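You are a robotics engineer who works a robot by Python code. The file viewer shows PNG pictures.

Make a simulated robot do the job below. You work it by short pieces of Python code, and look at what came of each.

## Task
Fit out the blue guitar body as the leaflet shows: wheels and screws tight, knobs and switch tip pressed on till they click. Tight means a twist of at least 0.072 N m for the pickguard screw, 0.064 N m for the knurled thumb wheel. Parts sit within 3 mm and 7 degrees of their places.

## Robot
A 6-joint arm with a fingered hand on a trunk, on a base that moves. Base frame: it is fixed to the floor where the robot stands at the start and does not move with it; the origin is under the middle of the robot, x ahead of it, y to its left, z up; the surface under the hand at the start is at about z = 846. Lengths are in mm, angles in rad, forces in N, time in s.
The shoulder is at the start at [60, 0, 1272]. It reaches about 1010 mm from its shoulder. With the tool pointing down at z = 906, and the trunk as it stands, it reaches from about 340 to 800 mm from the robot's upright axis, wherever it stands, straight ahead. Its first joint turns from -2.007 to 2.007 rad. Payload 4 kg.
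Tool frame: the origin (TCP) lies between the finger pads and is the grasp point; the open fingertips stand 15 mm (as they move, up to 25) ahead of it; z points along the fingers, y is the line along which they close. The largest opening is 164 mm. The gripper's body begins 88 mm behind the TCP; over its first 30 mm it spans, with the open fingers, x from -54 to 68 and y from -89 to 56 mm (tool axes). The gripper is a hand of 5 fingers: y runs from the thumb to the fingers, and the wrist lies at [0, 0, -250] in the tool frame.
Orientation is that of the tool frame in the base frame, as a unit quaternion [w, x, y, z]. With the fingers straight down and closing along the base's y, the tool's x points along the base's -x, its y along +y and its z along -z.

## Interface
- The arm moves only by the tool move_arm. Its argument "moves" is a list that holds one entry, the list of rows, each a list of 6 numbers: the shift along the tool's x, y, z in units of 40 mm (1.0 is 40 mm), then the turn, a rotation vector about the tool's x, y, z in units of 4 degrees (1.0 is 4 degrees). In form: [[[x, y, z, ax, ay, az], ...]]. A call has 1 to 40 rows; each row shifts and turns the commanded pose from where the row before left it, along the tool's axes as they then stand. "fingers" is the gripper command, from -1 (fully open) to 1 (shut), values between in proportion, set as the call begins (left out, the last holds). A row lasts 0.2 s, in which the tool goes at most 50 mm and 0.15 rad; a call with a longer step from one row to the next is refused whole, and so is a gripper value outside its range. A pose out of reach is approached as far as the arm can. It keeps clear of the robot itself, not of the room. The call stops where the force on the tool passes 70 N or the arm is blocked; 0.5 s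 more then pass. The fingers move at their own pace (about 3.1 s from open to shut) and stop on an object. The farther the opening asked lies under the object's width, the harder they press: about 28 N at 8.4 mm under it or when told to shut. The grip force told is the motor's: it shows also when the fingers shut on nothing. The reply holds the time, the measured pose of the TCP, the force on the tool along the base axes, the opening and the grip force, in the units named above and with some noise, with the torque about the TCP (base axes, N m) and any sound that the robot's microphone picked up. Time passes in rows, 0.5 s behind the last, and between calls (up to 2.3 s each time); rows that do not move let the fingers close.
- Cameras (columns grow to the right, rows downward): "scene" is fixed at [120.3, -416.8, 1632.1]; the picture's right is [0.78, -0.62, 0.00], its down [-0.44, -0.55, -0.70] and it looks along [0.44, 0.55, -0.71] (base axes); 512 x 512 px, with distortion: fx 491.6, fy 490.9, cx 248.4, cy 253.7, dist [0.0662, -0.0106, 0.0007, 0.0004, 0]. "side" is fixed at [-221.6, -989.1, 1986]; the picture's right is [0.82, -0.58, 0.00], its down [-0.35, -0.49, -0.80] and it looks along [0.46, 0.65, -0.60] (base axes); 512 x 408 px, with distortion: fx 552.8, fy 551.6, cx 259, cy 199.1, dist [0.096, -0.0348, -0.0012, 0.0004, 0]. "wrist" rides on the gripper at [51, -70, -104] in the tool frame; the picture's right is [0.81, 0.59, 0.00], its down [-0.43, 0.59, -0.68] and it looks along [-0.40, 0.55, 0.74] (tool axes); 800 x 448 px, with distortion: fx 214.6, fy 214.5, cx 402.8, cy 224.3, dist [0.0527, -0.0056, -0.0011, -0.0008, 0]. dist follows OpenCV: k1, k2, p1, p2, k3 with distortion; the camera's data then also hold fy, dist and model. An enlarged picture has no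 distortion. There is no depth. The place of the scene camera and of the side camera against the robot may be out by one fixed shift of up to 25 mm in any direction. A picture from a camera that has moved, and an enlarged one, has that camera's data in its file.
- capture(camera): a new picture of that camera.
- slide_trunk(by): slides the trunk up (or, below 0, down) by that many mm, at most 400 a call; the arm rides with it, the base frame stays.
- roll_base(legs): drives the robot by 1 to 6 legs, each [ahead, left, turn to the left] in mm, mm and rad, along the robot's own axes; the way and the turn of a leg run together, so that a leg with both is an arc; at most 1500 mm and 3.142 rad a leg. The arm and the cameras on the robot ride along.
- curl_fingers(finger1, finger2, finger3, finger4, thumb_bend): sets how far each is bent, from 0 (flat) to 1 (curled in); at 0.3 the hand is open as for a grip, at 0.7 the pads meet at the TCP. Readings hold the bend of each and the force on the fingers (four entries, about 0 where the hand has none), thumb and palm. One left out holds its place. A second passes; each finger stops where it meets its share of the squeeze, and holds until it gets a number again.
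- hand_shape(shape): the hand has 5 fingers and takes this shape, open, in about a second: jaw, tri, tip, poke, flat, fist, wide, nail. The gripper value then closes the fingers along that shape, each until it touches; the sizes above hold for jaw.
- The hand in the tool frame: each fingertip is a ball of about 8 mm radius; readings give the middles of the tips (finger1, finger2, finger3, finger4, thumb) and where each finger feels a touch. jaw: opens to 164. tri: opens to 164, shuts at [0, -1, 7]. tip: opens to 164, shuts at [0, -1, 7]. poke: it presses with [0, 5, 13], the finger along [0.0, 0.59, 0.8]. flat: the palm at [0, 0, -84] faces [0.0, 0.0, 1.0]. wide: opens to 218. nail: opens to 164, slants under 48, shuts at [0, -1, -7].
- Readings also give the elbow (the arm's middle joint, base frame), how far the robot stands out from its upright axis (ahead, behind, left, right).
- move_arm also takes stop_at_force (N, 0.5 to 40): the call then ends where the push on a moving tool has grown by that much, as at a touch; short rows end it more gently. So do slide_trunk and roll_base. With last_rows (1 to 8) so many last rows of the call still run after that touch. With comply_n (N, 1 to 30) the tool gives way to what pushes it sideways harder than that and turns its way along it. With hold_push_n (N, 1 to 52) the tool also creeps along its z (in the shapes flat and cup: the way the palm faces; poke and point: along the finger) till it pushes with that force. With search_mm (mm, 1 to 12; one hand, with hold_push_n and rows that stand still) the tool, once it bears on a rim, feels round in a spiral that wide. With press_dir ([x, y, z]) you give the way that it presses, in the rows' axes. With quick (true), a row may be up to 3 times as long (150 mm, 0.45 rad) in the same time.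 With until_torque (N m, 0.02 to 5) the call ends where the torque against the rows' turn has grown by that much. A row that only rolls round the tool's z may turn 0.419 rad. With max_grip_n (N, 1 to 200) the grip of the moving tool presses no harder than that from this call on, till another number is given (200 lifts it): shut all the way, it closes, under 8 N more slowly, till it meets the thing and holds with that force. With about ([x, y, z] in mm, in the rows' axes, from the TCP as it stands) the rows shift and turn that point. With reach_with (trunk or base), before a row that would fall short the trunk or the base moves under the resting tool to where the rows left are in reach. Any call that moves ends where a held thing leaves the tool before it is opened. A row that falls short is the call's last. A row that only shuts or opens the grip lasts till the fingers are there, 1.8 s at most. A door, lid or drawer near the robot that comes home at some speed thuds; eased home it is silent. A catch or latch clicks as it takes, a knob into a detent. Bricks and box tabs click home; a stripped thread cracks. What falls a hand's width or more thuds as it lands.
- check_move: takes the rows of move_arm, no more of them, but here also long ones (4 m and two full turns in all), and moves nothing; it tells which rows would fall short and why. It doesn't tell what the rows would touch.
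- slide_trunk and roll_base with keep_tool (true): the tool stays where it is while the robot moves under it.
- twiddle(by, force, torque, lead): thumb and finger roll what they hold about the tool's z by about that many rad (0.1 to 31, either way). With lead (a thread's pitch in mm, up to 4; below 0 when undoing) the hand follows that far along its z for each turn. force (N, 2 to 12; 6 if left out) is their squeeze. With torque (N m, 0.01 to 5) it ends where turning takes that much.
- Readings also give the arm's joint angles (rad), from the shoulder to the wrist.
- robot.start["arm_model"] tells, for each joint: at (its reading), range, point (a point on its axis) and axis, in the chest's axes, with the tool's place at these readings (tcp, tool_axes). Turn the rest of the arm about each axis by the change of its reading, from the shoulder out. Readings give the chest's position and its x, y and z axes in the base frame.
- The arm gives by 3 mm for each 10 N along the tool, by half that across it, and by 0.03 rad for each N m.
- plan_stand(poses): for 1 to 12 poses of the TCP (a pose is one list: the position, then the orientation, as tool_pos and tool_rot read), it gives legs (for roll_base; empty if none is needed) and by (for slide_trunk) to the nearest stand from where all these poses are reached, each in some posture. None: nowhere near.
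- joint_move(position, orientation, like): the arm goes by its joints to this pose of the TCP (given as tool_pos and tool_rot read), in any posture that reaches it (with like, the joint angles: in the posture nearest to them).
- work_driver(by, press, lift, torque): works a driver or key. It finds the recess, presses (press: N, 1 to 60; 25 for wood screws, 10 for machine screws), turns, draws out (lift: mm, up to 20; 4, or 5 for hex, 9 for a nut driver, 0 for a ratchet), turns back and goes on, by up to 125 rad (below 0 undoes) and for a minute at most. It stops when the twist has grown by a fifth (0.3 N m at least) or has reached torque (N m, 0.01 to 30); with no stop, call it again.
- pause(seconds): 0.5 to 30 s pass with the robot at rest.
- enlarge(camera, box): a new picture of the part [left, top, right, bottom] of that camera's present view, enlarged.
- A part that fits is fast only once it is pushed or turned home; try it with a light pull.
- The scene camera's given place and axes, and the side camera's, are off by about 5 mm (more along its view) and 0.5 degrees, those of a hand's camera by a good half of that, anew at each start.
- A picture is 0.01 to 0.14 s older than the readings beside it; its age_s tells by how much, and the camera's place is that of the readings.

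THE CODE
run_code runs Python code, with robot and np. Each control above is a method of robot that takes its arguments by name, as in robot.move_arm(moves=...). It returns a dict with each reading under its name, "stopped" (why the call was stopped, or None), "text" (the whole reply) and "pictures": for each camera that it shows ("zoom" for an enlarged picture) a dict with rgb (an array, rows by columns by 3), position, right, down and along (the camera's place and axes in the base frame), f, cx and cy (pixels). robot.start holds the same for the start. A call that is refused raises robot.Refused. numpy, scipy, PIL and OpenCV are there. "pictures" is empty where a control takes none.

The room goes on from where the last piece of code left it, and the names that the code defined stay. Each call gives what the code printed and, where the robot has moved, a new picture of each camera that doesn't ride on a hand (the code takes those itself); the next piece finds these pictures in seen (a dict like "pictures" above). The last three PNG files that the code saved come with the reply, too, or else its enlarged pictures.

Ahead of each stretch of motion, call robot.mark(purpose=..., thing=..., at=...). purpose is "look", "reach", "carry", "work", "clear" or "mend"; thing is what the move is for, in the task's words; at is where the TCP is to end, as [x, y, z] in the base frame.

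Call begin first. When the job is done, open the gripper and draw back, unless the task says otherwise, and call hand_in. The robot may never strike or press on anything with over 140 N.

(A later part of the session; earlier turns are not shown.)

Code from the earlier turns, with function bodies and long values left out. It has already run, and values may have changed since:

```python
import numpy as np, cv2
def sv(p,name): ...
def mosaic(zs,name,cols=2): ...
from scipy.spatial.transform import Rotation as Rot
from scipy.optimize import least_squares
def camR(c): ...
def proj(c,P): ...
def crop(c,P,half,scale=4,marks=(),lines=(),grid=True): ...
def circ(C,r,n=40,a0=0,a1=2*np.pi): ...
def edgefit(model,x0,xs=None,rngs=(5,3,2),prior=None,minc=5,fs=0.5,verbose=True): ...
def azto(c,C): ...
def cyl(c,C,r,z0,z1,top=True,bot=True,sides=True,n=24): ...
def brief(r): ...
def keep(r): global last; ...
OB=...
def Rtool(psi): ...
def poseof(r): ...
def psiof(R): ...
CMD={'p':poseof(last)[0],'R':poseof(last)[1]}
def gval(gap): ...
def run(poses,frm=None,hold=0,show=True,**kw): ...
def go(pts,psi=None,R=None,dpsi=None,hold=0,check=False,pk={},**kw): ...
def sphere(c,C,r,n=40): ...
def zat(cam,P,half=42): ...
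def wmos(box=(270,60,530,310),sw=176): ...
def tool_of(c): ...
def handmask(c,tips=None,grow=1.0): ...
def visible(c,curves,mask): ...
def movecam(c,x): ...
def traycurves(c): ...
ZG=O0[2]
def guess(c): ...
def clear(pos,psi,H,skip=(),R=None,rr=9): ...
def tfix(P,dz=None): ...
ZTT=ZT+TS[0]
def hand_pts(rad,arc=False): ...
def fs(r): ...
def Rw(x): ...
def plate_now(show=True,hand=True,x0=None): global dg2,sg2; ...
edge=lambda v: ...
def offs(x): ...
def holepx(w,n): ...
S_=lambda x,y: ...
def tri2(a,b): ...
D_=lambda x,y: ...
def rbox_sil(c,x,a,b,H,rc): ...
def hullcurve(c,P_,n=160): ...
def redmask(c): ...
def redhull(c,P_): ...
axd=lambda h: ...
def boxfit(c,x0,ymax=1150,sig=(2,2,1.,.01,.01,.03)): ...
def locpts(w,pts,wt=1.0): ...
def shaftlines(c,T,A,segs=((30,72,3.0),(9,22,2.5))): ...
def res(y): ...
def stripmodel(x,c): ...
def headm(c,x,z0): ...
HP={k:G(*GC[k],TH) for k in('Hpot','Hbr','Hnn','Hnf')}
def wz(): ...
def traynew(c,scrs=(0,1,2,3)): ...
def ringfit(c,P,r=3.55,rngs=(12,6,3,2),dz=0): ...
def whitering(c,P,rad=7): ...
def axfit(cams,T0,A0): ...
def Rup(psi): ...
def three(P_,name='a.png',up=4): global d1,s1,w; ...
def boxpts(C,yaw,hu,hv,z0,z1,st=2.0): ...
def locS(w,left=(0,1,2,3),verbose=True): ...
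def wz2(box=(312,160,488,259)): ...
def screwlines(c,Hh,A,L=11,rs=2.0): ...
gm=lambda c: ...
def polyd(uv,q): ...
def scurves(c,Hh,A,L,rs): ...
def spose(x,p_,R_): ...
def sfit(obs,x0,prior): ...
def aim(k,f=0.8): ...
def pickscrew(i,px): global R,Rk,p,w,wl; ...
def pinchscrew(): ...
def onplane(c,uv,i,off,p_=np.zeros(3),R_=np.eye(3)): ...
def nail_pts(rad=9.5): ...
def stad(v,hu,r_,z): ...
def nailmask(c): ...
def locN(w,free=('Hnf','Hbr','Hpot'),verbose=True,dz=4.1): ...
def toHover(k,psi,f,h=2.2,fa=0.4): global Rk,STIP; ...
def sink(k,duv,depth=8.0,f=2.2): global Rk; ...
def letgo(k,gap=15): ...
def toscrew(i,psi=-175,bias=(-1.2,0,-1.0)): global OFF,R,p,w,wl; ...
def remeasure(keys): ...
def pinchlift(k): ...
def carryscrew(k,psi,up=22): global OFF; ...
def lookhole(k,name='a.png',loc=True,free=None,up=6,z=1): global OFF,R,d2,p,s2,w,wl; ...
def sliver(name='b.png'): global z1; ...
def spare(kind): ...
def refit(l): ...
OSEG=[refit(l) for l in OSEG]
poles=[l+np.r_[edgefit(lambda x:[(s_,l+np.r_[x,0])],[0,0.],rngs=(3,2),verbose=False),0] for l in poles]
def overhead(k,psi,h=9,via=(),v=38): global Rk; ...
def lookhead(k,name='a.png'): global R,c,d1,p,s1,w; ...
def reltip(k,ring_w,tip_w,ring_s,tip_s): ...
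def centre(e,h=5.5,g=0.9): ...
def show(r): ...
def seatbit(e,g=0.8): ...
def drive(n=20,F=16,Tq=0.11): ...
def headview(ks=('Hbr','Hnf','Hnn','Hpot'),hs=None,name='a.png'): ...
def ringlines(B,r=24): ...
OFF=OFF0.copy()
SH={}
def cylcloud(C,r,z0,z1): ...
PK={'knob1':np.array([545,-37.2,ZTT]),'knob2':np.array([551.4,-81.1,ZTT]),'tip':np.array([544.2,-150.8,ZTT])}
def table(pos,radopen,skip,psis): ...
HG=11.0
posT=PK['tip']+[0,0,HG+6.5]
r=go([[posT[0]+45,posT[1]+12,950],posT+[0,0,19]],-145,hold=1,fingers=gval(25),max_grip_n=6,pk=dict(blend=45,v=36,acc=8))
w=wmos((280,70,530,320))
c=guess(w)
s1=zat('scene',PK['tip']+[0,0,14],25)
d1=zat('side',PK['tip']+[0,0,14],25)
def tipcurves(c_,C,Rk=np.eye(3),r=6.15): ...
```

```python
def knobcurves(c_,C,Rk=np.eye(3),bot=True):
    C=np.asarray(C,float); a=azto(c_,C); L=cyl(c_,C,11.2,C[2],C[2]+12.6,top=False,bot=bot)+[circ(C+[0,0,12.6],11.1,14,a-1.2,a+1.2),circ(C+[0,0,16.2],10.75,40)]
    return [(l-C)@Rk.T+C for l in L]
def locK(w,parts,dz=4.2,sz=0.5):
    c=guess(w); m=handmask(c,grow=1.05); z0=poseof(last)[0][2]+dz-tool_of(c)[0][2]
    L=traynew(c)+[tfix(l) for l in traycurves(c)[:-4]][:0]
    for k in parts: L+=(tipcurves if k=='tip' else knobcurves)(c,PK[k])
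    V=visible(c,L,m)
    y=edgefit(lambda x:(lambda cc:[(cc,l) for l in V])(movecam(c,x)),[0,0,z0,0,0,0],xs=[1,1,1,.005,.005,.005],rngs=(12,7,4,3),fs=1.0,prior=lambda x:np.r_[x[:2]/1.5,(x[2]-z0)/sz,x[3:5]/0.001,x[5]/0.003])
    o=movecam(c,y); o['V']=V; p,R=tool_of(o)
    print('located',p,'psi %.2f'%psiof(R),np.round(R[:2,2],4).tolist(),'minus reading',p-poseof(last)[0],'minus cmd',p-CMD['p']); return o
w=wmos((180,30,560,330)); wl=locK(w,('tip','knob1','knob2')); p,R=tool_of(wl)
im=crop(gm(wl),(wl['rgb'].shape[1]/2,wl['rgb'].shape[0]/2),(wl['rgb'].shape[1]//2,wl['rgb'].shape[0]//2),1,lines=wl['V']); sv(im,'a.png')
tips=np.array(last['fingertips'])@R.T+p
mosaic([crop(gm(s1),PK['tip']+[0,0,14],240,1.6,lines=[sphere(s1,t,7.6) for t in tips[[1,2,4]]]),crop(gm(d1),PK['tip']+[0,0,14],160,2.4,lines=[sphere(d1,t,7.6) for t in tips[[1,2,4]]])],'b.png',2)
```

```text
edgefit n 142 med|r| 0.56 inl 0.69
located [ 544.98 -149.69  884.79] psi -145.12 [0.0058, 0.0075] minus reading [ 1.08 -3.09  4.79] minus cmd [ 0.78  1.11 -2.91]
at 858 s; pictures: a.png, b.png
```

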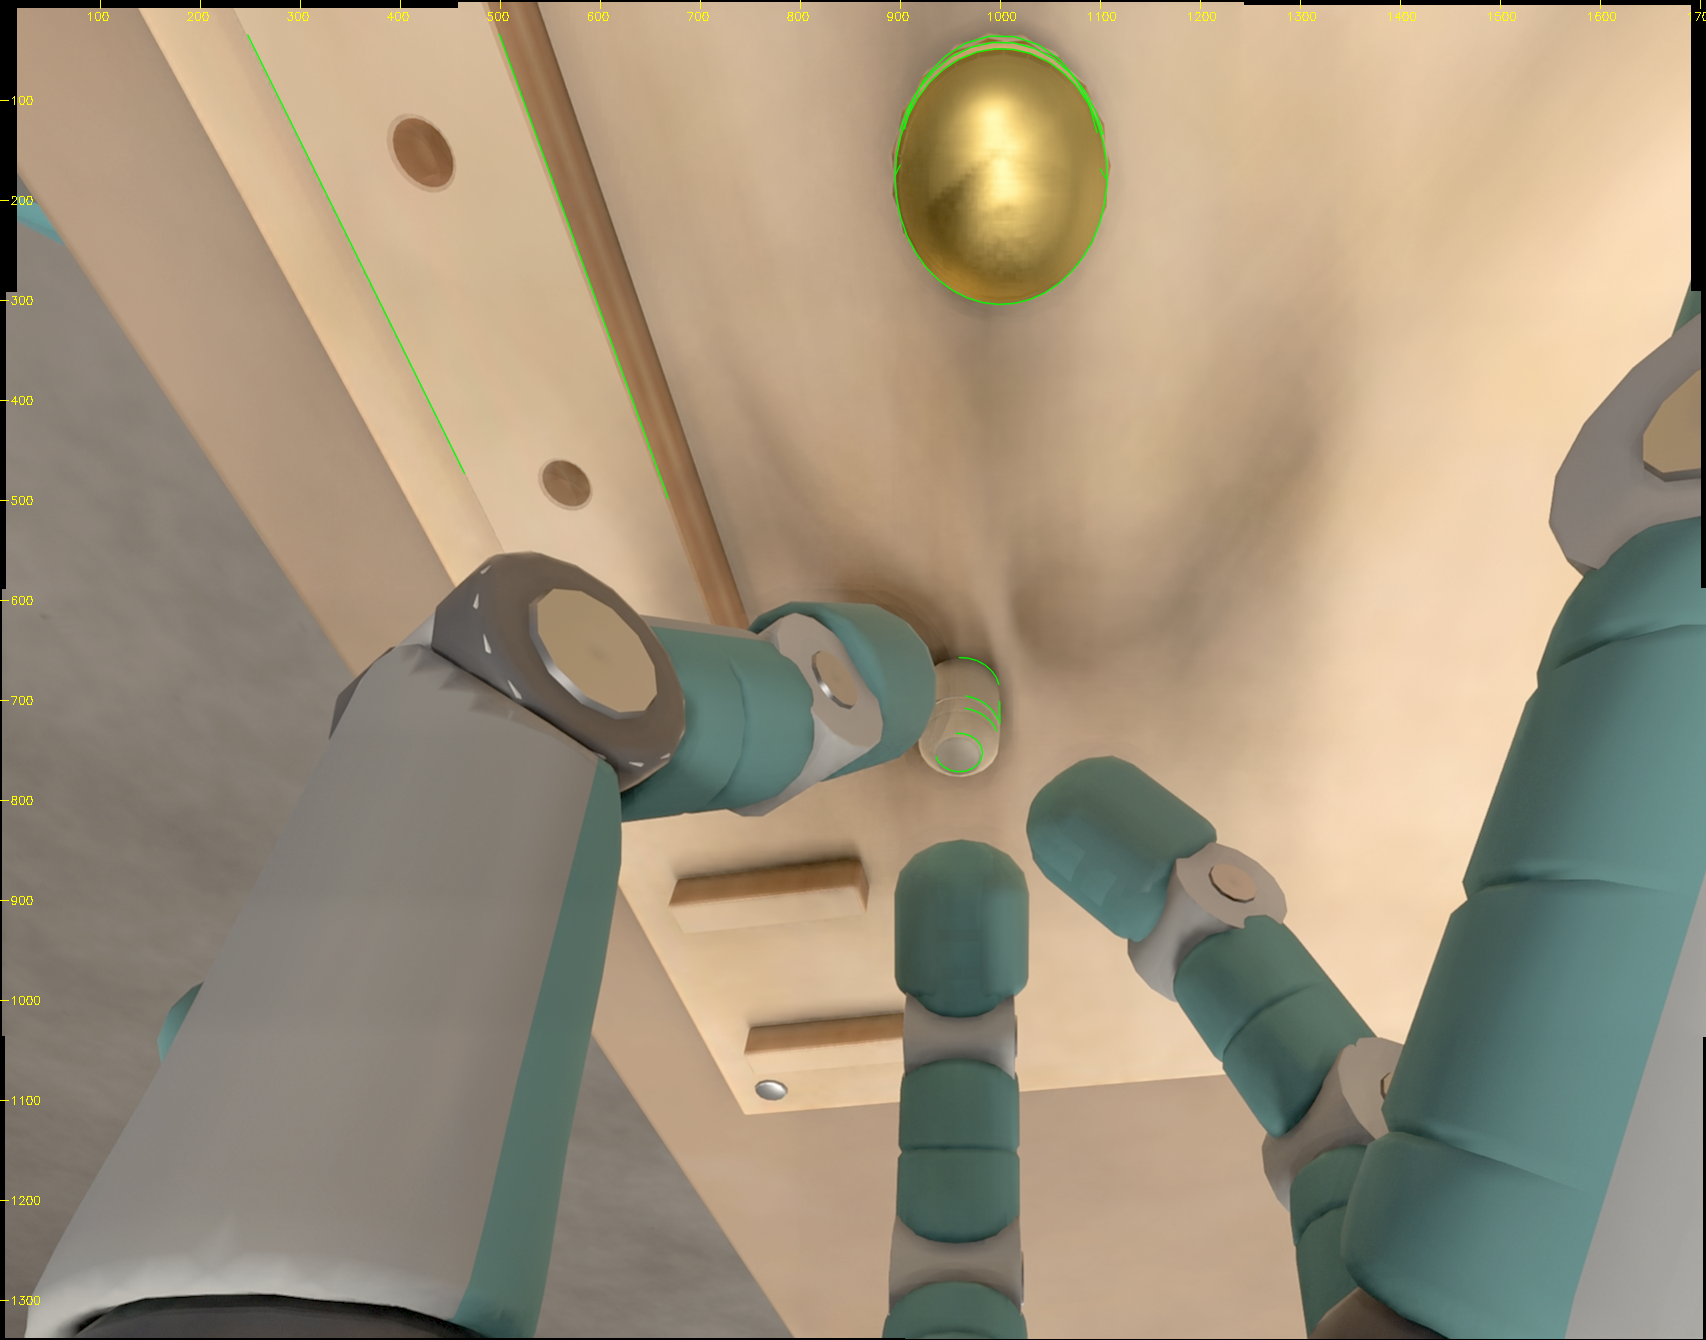

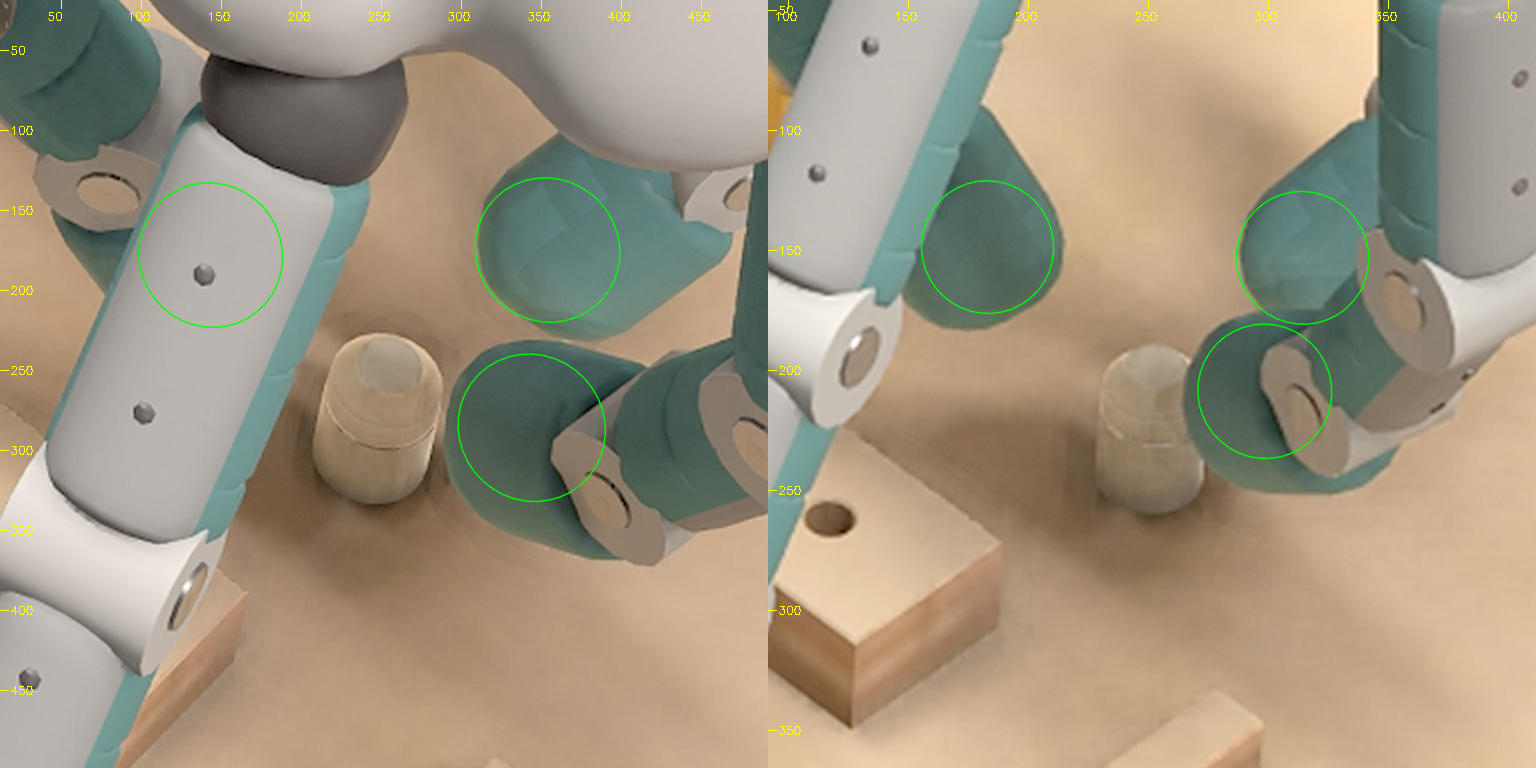

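```python
def partpick(P,grip,hg=11.0,off=(0,-0.6)):
    CMD['p']=p.copy(); R0=CMD['R']; pos=P+[0,0,hg+6.5]-R@[off[0],off[1],0]
    d=pos-p; n=max(3,int(np.ceil(-d[2]/4)))
    fr=np.sin(np.linspace(0,1,n+1)[1:]*np.pi/2)*0.5+np.linspace(0,1,n+1)[1:]*0.5
    r=run([(p+np.r_[d[:2]*min(1,f*1.6),d[2]*f],R0) for f in fr],stop_at_force=3)
    return r
OFF=np.array([1.6,-3.1,4.6])
r=partpick(PK['tip'],7)
w=wmos((180,30,560,330)); wl=locK(w,('tip','knob1','knob2'),dz=4.7); p,R=tool_of(wl); print('part in tool',R.T@(PK['tip']+[0,0,11]-p))
s1=zat('scene',PK['tip']+[0,0,14],20); d1=zat('side',PK['tip']+[0,0,14],20)
mosaic([crop(gm(wl),PK['tip']+[0,0,10],170,1.5,lines=wl['V']),gm(s1),gm(d1)],'a.png',3)
```

```text
t 859.8 pos [ 543.4 -149.   865.3] psi -145.3 z-axis [0.006, 0.006, -1.0] F [0.8, 0.4, -0.1] T [0.01, 0.01, 0.01] gap 24.1 grip 0.1 stopped: None
edgefit n 140 med|r| 0.70 inl 0.69
located [ 544.85 -151.36  868.68] psi -145.09 [0.0056, 0.0073] minus reading [ 1.45 -2.36  3.38] minus cmd [ 0.3  -0.06 -0.02]
part in tool [-0.27 -0.81  6.48]
at 860 s; pictures: scene, side, a.png
```

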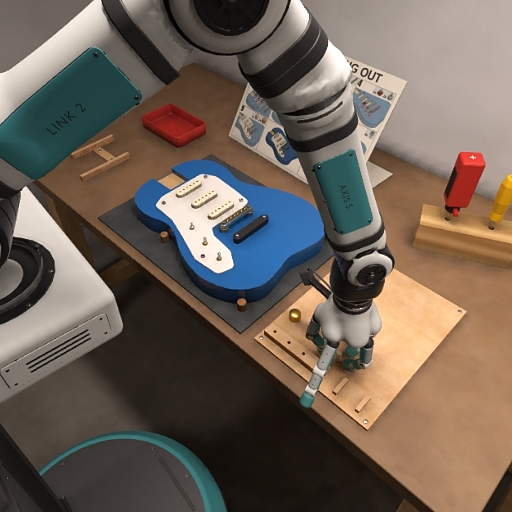

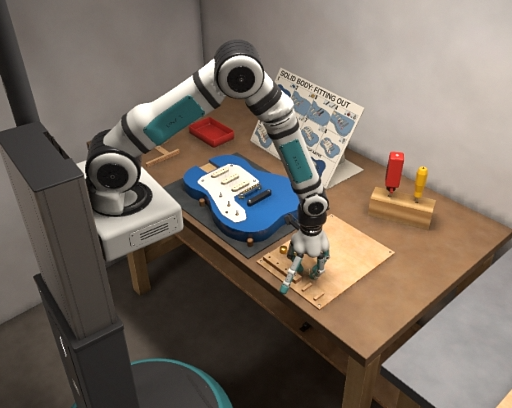

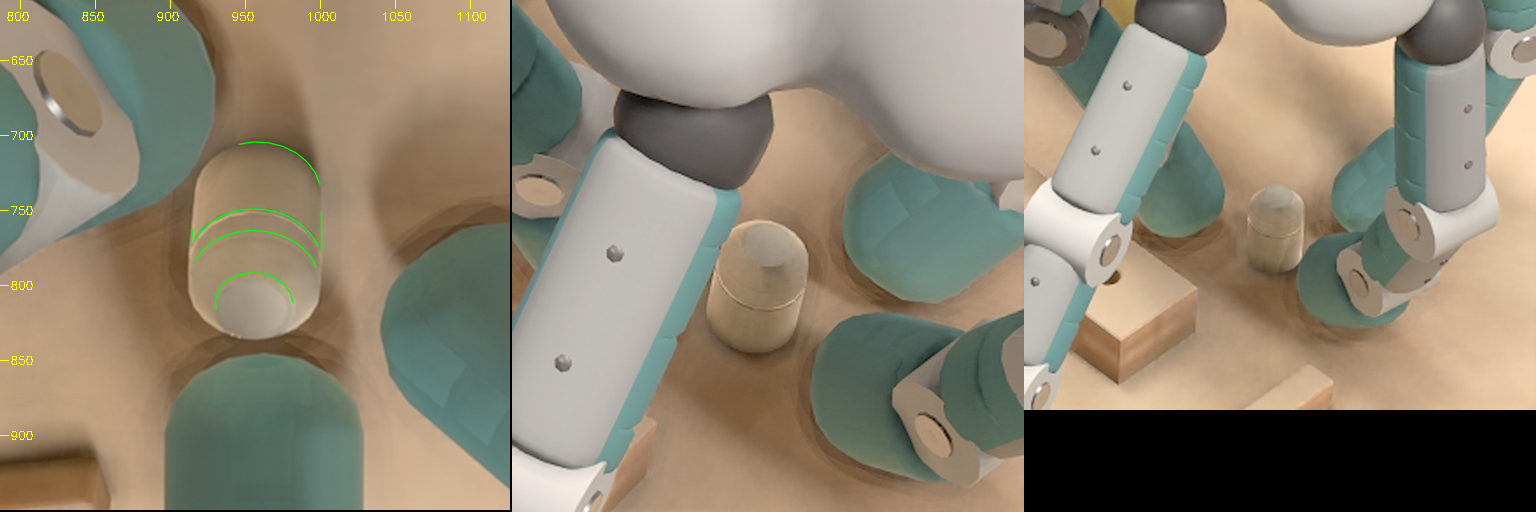

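```python
r=run([],hold=5,fingers=1,max_grip_n=7); fs(r); print(r.get('mean force'))
def heldfit(wl,kind,C0,cams=(),prior_t=0.06,verbose=True):
    """pose of the held part: bottom centre C and tilt"""
    f=tipcurves if kind=='tip' else knobcurves
    allc=[wl]+list(cams); masks={id(wl):handmask(wl,grow=0.82)}
    def curves(c_,x): return f(c_,C0+x[:3],Rot.from_rotvec([x[3],x[4],0]).as_matrix())
    keepi=[]
    for c_ in allc:
        for j,l in enumerate(curves(c_,np.zeros(5))):
            uv=np.round(proj(c_,l)).astype(int); ok=np.ones(len(l),bool)
            im=c_['rgb'].astype(int); teal=cv2.dilate((im[...,1]>im[...,0]+4).astype(np.uint8),np.ones((5,5)))>0
            ok&=~teal[np.clip(uv[:,1],0,im.shape[0]-1),np.clip(uv[:,0],0,im.shape[1]-1)]
            idx=np.flatnonzero(ok)
            for rr in np.split(idx,np.flatnonzero(np.diff(idx)>1)+1):
                if len(rr)>2: keepi.append((c_,j,rr))
    def mod(x):
        cv={id(c_):curves(c_,x) for c_ in allc}; return [(c_,cv[id(c_)][j][rr]) for c_,j,rr in keepi]
    x=edgefit(mod,np.zeros(5),xs=[1,1,1,.05,.05],rngs=(9,6,4,3),fs=1.0,minc=3,prior=lambda x:np.r_[x[:2]/2,x[2]/0.6,x[3:]/prior_t],verbose=verbose)
    Rk_=Rot.from_rotvec([x[3],x[4],0]).as_matrix(); return C0+x[:3],Rk_,mod(x)
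w=wmos((180,30,560,330)); wl=locK(w,('knob1','knob2'),dz=3.8); p,R=tool_of(wl)
s1=zat('scene',PK['tip']+[0,0,14],20); d1=zat('side',PK['tip']+[0,0,14],20)
C,Rp,M=heldfit(wl,'tip',PK['tip']); print('bottom',C-PK['tip'],'tilt',np.degrees(Rp[:2,2]),'in tool',R.T@(C-p))
mosaic([crop(gm(wl),C+[0,0,10],110,3,lines=[l for c_,l in M if c_ is wl]),crop(gm(s1),C+[0,0,10],110,3,lines=tipcurves(s1,C,Rp)),crop(gm(d1),C+[0,0,10],82,4,lines=tipcurves(d1,C,Rp))],'a.png',3)
```

```text
t 862.1 pos [ 543.4 -149.   865.4] psi -145.3 z-axis [0.006, 0.006, -1.0] F [0.0, -0.7, 0.5] T [0.0, -0.01, 0.01] gap 6.7 grip 7.3 stopped: None
   bend [0.23, 0.68, 0.68, 0.25, 0.68] forces [0.0, 4.9, 4.6, 0.0, 7.5, 0.1] tips [[94.0, -29.6, 2.6], [7.6, 9.6, 6.8], [-7.3, 9.8, 6.6], [-90.7, -30.4, 4.3], [0.0, -11.7, 6.6]] touch [None, [2.7, 5.5, 6.8], [-4.1, 5.4, 6.4], None, [0.8, -6.2, 5.4]]
[0.02, 0.21, 0.09]
edgefit n 103 med|r| 0.32 inl 0.83
located [ 544.43 -151.4   868.8 ] psi -145.36 [0.0061, 0.0058] minus reading [ 1.03 -2.4   3.4 ] minus cmd [-0.11 -0.11  0.1 ]
edgefit n 32 med|r| 0.57 inl 0.66
bottom [-0.41 -2.46  0.09] tilt [4.32 5.81] in tool [-1.73  1.19 17.49]
at 862 s; pictures: scene, side, a.png
```

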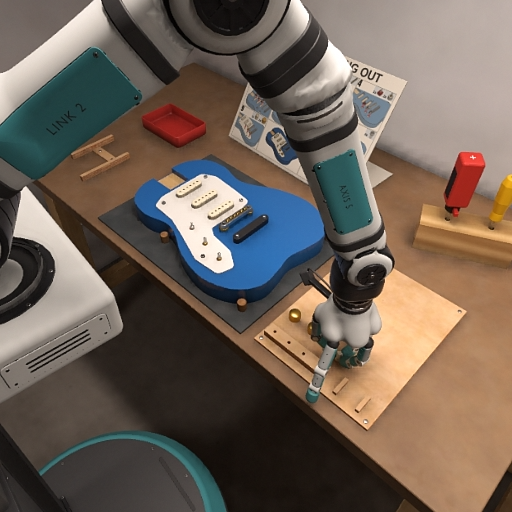

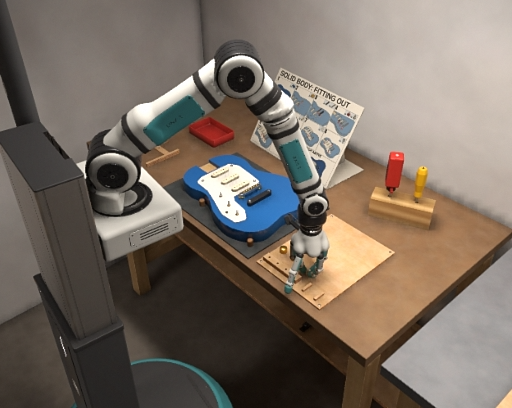

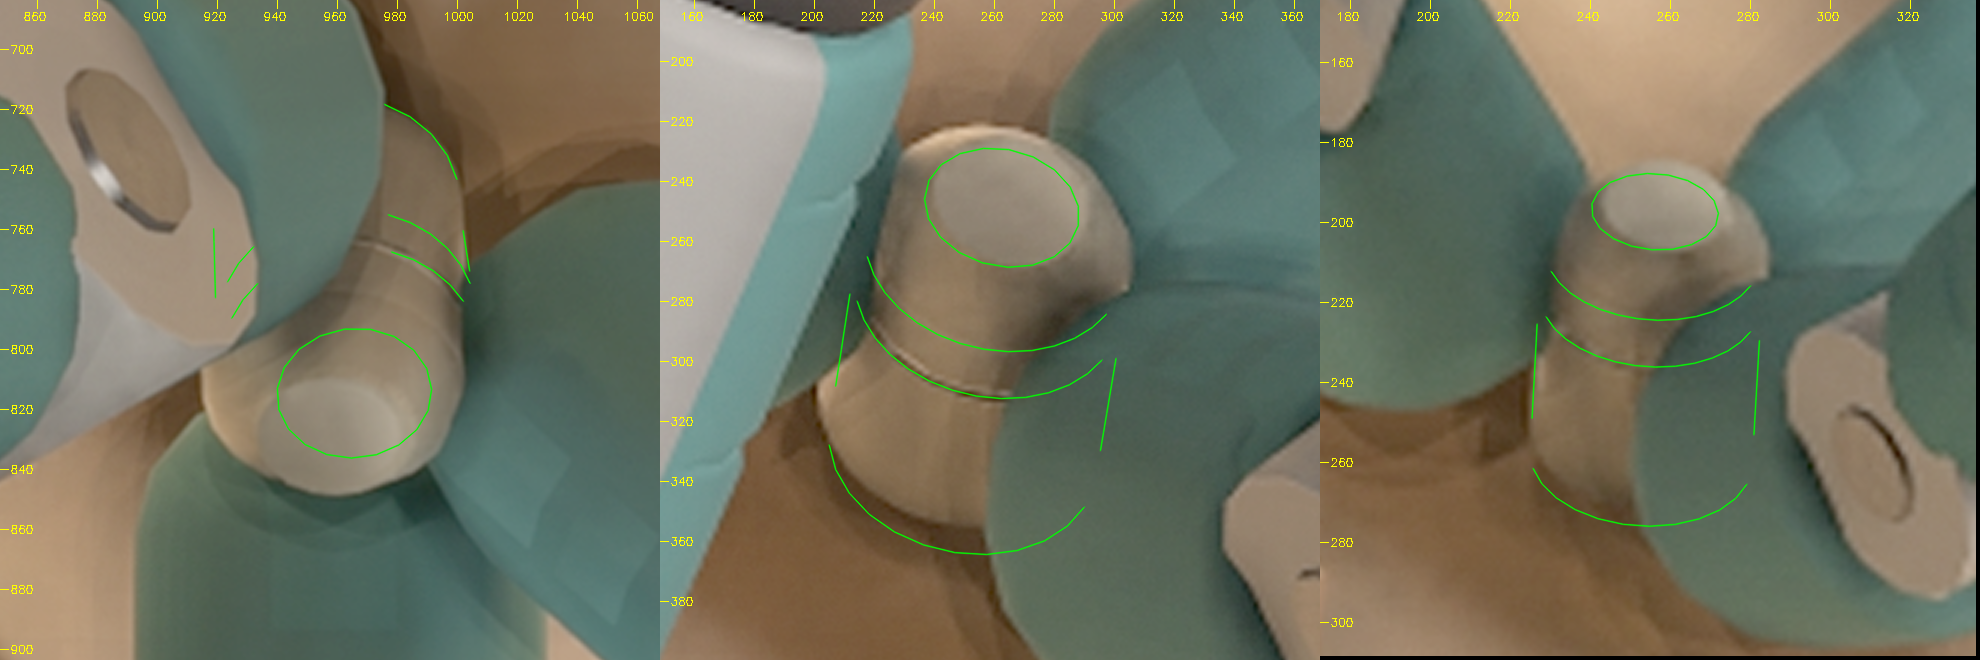

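```python
def ptfit(obs,C0,pz=0.5,pt=0.2,verbose=True):
    """obs: (cam, height, radius, pixel); radius 0 = point on the axis; height None = side silhouette"""
    def res(x):
        Rk_=Rot.from_rotvec([x[3],x[4],0]).as_matrix(); C=C0+x[:3]; o=[]
        for c_,h,r_,px in obs:
            px=np.array(px,float)
            if r_==0: o+=list(proj(c_,C+Rk_@[0,0,h])-px)
            elif h is None:
                d=camR(c_)@np.r_[(px-[c_['cx'],c_['cy']])/c_['f'],1]; n=np.cross(d,Rk_[:,2]); n/=np.linalg.norm(n)
                o.append((abs((C-c_['position'])@n)-r_)*c_['f']/np.linalg.norm(C-c_['position']))
            else:
                q=proj(c_,circ([0,0,h],r_,361)@Rk_.T+C); i=np.argmin(((q-px)**2).sum(1))%360; t=q[i+1]-q[i-1 if i else 359]; n=np.array([t[1],-t[0]])/np.linalg.norm(t); o.append((q[i]-px)@n)
        return np.array(o)
    s=least_squares(lambda x:np.r_[res(x),x[2]/pz,x[3:]/pt],np.zeros(5),x_scale=[1,1,1,.05,.05],diff_step=None); x=s.x
    if verbose: print('res',np.round(res(x),1))
    return C0+x[:3],Rot.from_rotvec([x[3],x[4],0]).as_matrix()
obs=[(wl,17,0,(957.5,826.5)),(s1,17,0,(262,248.5)),(wl,0,6.1,(985,722.5)),(wl,0,6.1,(997,738)),(wl,10.9,6.05,(975,765)),(wl,10.9,6.05,(995,776)),(s1,0,6.1,(203,320)),(s1,0,6.1,(215,340)),(s1,0,6.1,(235,352)),(s1,0,6.1,(255,355.5)),(s1,10.9,6.05,(240,305)),(s1,10.9,6.05,(260,311))]
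C,Rp=ptfit(obs,PK['tip']); print('bottom',C-PK['tip'],'tilt',np.degrees(Rp[:2,2]),'in tool',R.T@(C-p),R.T@Rp[:,2])
```

```text
res [ 1.3 -0.9  0.1 -0.1  1.3 -1.5 -0.2  0.9 -0.2 -0.3 -0.3  0.6 -1.2 -0. ]
bottom [-0.16 -1.33  1.55] tilt [0.36 0.21] in tool [-0.87  0.4  16.04] [ 0.02 -0.   -1.  ]
at 862 s; pictures: none, as the robot has not moved
```

```python
Ct=R.T@(C-p); At=R.T@Rp[:,2]
def carry(name,k,psi2,h=7,zt=952):
    global w,wl,p,R,s1,d1
    R2=Rtool(psi2); tgt=SH[k]+[0,0,h]-R2@Ct; q=CMD['p'].copy()
    robot.mark(purpose='carry',thing=name,at=(tgt-OFF-[0,0,h+11]).tolist())
    r=go([[q[0],q[1],zt],[tgt[0]+4,tgt[1]-45,zt+4],tgt],psi2,hold=1,pk=dict(blend=42,turn=(0.15,0.85),acc=7,v=36)); fs(r)
    return r
def locP(w,shafts=('sw','P1','P2'),dz=4.3,sz=0.5):
    c=guess(w); z0=poseof(last)[0][2]+dz-tool_of(c)[0][2]
    L=OSEG+poles+[circ(HP[k]+[0,0,2.0],4.5,40) for k in HP][:0]
    V=visible(c,L,handmask(c,grow=1.05))
    y=edgefit(lambda x:(lambda cc:[(cc,l) for l in V])(movecam(c,x)),[0,0,z0,0,0,0],xs=[1,1,1,.005,.005,.005],rngs=(12,7,4,3),fs=1.0,prior=lambda x:np.r_[x[:2]/1.5,(x[2]-z0)/sz,x[3:5]/0.0007,x[5]/0.003])
    o=movecam(c,y); o['V']=V; p,R=tool_of(o); print('located',p,'psi %.2f'%psiof(R),np.round(R[:2,2],4).tolist(),'minus reading',p-poseof(last)[0],'minus cmd',p-CMD['p']); return o
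def lookshaft(k,kind,half=130):
    global w,wl,p,R,s1,d1,C,Rp
    w=wmos((180,30,600,330)); wl=locP(w); p,R=tool_of(wl); s1=zat('scene',SH[k]+[0,0,8],20); d1=zat('side',SH[k]+[0,0,8],20)
    C=p+R@Ct; a=R@At; Rp=Rot.from_rotvec(np.cross([0,0,1.],a)).as_matrix(); f=tipcurves if kind=='tip' else knobcurves
    print('bottom - shaft top',C-SH[k],'tilt',np.degrees(a[:2]))
    rt=1.03 if k=='sw' else 1.82; rs=2 if k=='sw' else 3
    sh=lambda c_:[circ(SH[k],rt,20)]+cyl(c_,SH[k],rs,ZG+10,ZG+18.5,top=False,bot=False)
    M=SH[k]+[0,0,6]
    mosaic([crop(gm(wl),M,half,400/half,lines=f(wl,C,Rp)+sh(wl)),crop(gm(s1),M,half,400/half,lines=f(s1,C,Rp)+sh(s1)),crop(gm(wl),M,half,400/half),crop(gm(s1),M,half,400/half)],'a.png',2)
r=carry('switch tip onto the switch lever','sw',-120); lookshaft('sw','tip')
im=crop(gm(wl),(wl['rgb'].shape[1]/2,wl['rgb'].shape[0]/2),(wl['rgb'].shape[1]//2,wl['rgb'].shape[0]//2),0.8,lines=wl['V']); sv(im,'b.png')
```

```text
t 866.8 pos [511.7 258.9 934.1] psi -120.4 z-axis [-0.0, 0.004, -1.0] F [0.3, 0.7, 0.0] T [0.02, 0.02, 0.02] gap 6.8 grip 6.6 stopped: None
   bend [0.26, 0.68, 0.68, 0.27, 0.68] forces [0.1, 4.8, 4.6, 0.0, 7.3, 0.0] tips [[90.0, -29.4, 4.8], [7.6, 9.6, 6.8], [-7.3, 9.8, 6.6], [-89.6, -29.2, 6.0], [0.0, -11.7, 6.6]] touch [None, [2.9, 5.9, 7.5], [-4.7, 5.1, 6.0], None, [0.2, -6.8, 5.2]]
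edgefit n 98 med|r| 0.61 inl 0.69
located [515.33 254.64 936.72] psi -120.20 [-0.001, 0.0051] minus reading [ 3.63 -4.26  2.62] minus cmd [ 3.1  -0.9  -0.38]
bottom - shaft top [ 3.08 -0.82  6.61] tilt [0.47 0.5 ]
at 867 s; pictures: scene, side, a.png, b.png
```

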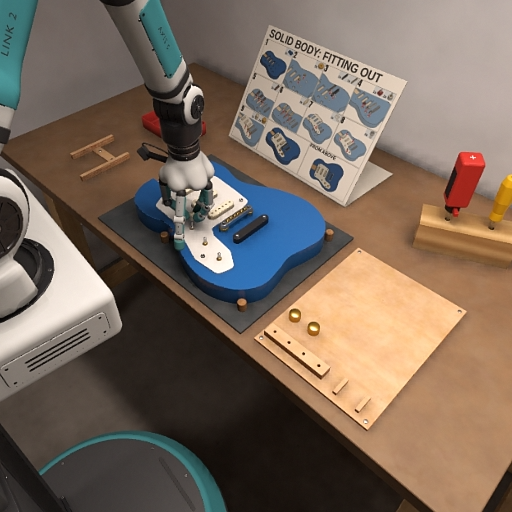

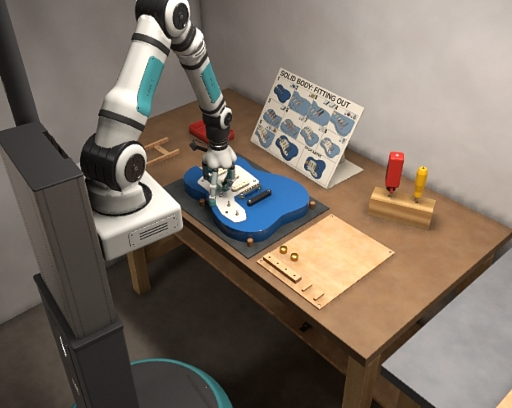

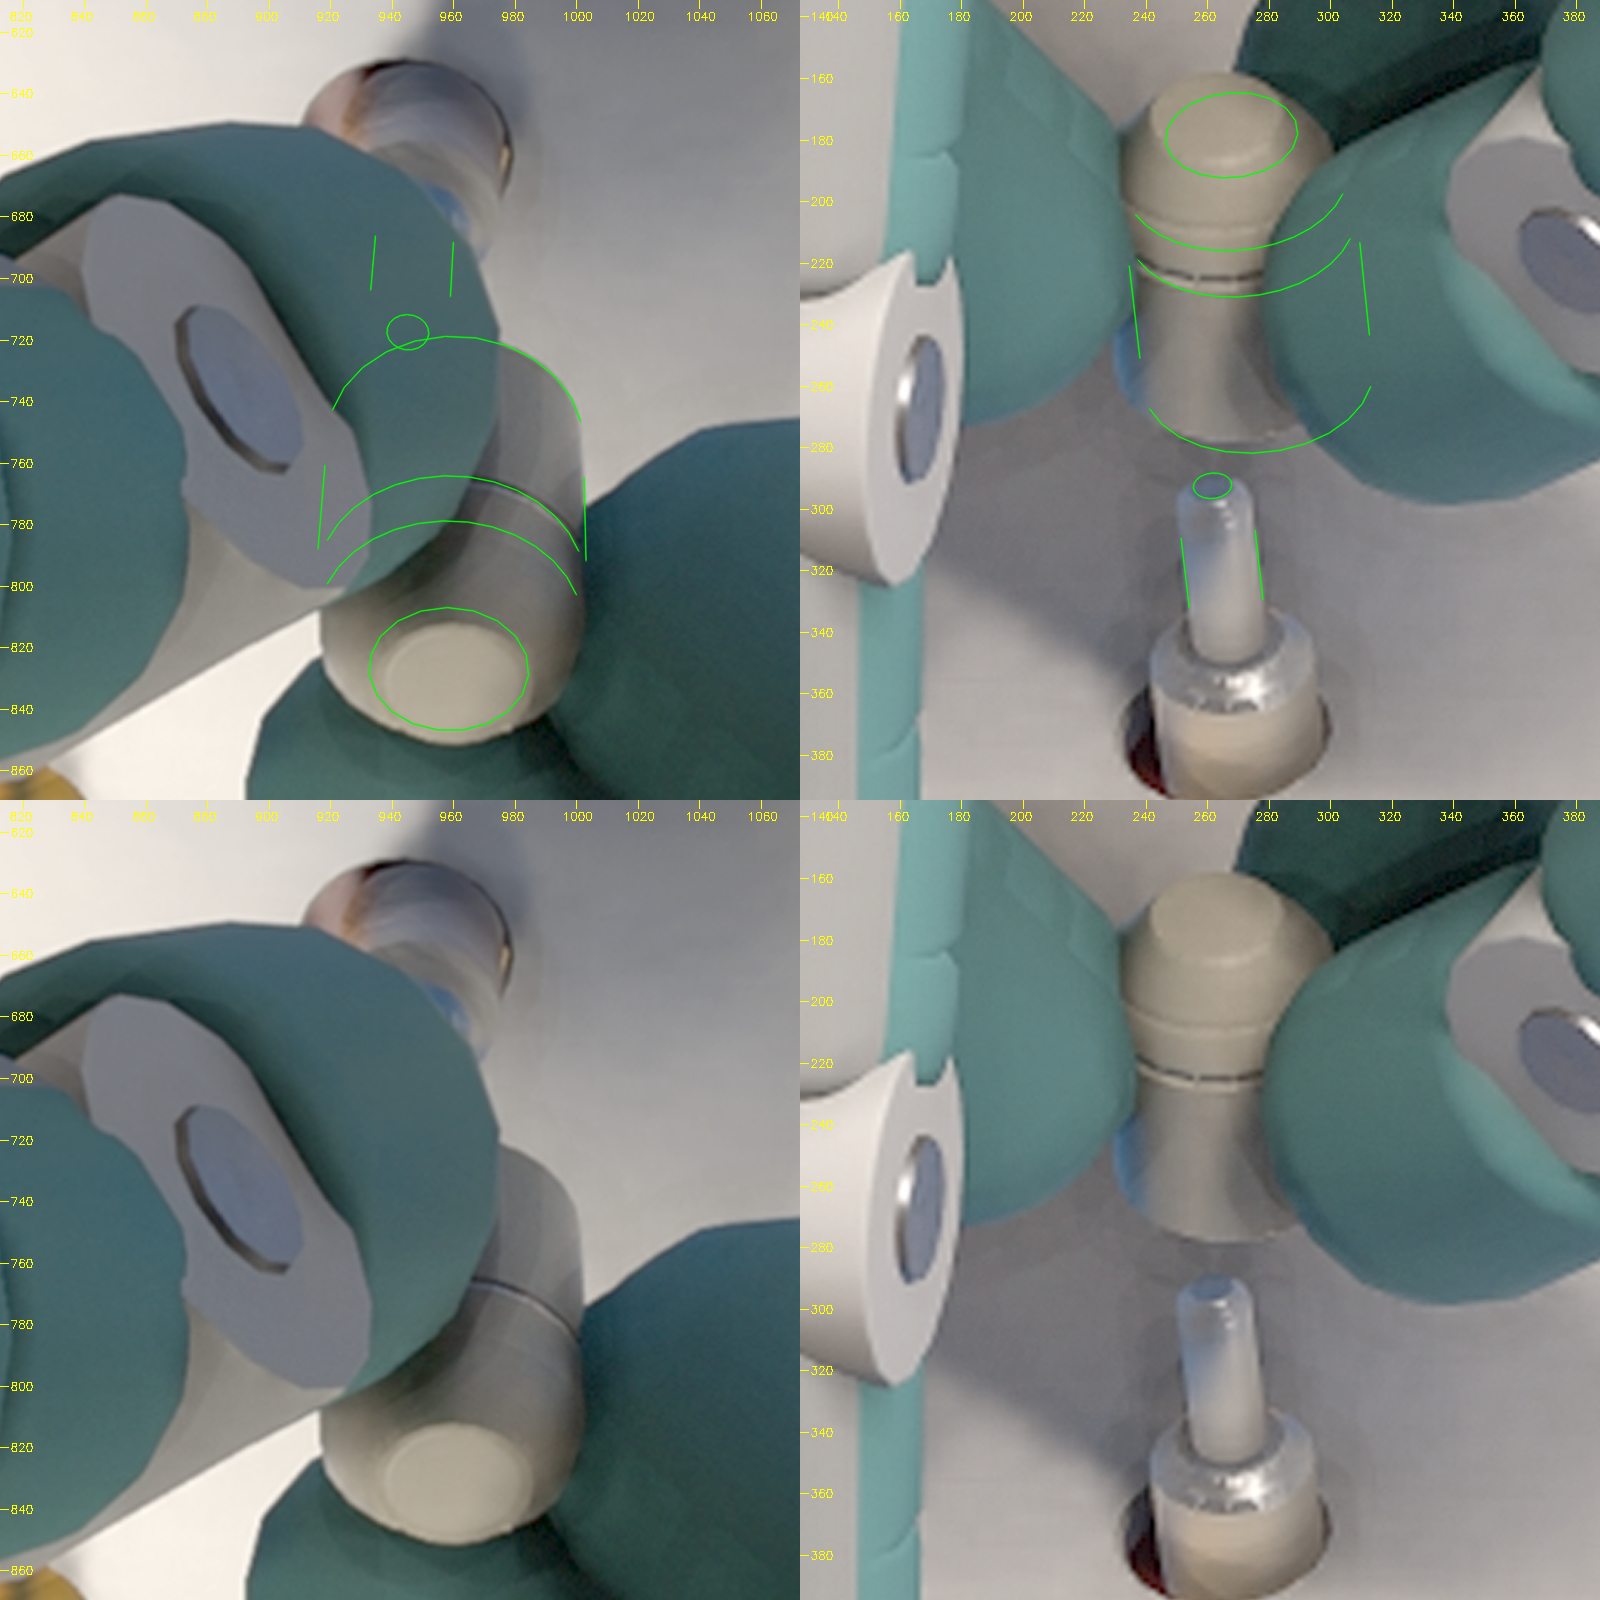

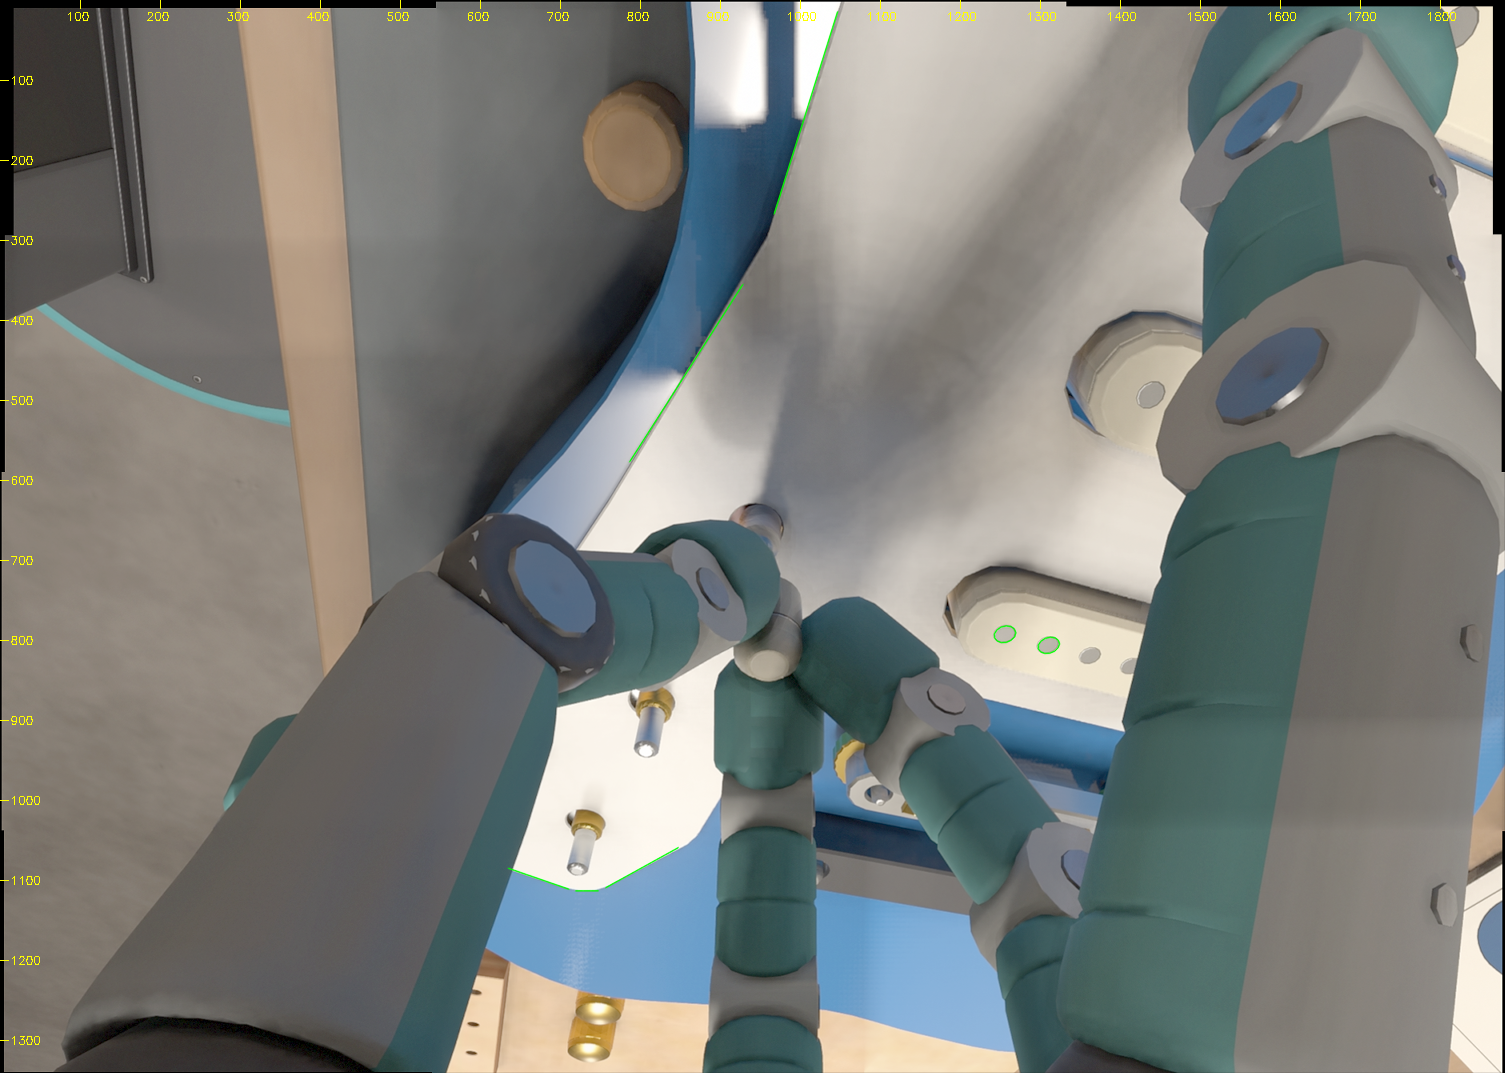

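```python
def bush(c_,k): 
    h=8.4 if k=='sw' else 6.6; a=azto(c_,SH[k]); return [circ(np.r_[SH[k][:2],ZG+2.5],4.45,20,a-1.5,a+1.5),circ(np.r_[SH[k][:2],ZG+h],4.45,20,a-1.5,a+1.5),circ(SH[k],1.03 if k=='sw' else 1.82,20)]
mosaic([crop(gm(wl),SH[k]-[0,0,10],66,6,lines=bush(wl,k)) for k in SH]+[crop(gm(s1),SH['sw']-[0,0,10],66,6,lines=bush(s1,'sw'))],'a.png',2)
obs=[(wl,17,0,(961,830.5)),(s1,17,0,(263,173.5)),(wl,0,6.1,(985,724)),(wl,0,6.1,(998,739)),(wl,10.9,6.05,(975,766.5)),(wl,10.9,6.05,(995,778)),(s1,0,6.1,(233,260)),(s1,0,6.1,(245,272)),(s1,0,6.1,(265,278)),(s1,0,6.1,(285,275.5)),(s1,10.9,6.05,(245,223)),(s1,10.9,6.05,(270,225.5)),(wl,None,6.1,(1001.5,760))]
C2,Rp2=ptfit(obs,C,pz=2); print('bottom-shaft',C2-SH['sw'],'tilt',np.degrees(Rp2[:2,2]),'in tool',R.T@(C2-p))
```

```text
res [-1.5 -2.5  2.5  0.1  0.1  0.2 -0.1  0.3  0.5  0.3  1.   0.9  0.9 -0.5  0.8]
bottom-shaft [2.37 0.08 7.35] tilt [ 2.75 -0.81] in tool [-0.45 -0.66 15.31]
at 867 s; pictures: a.png
```

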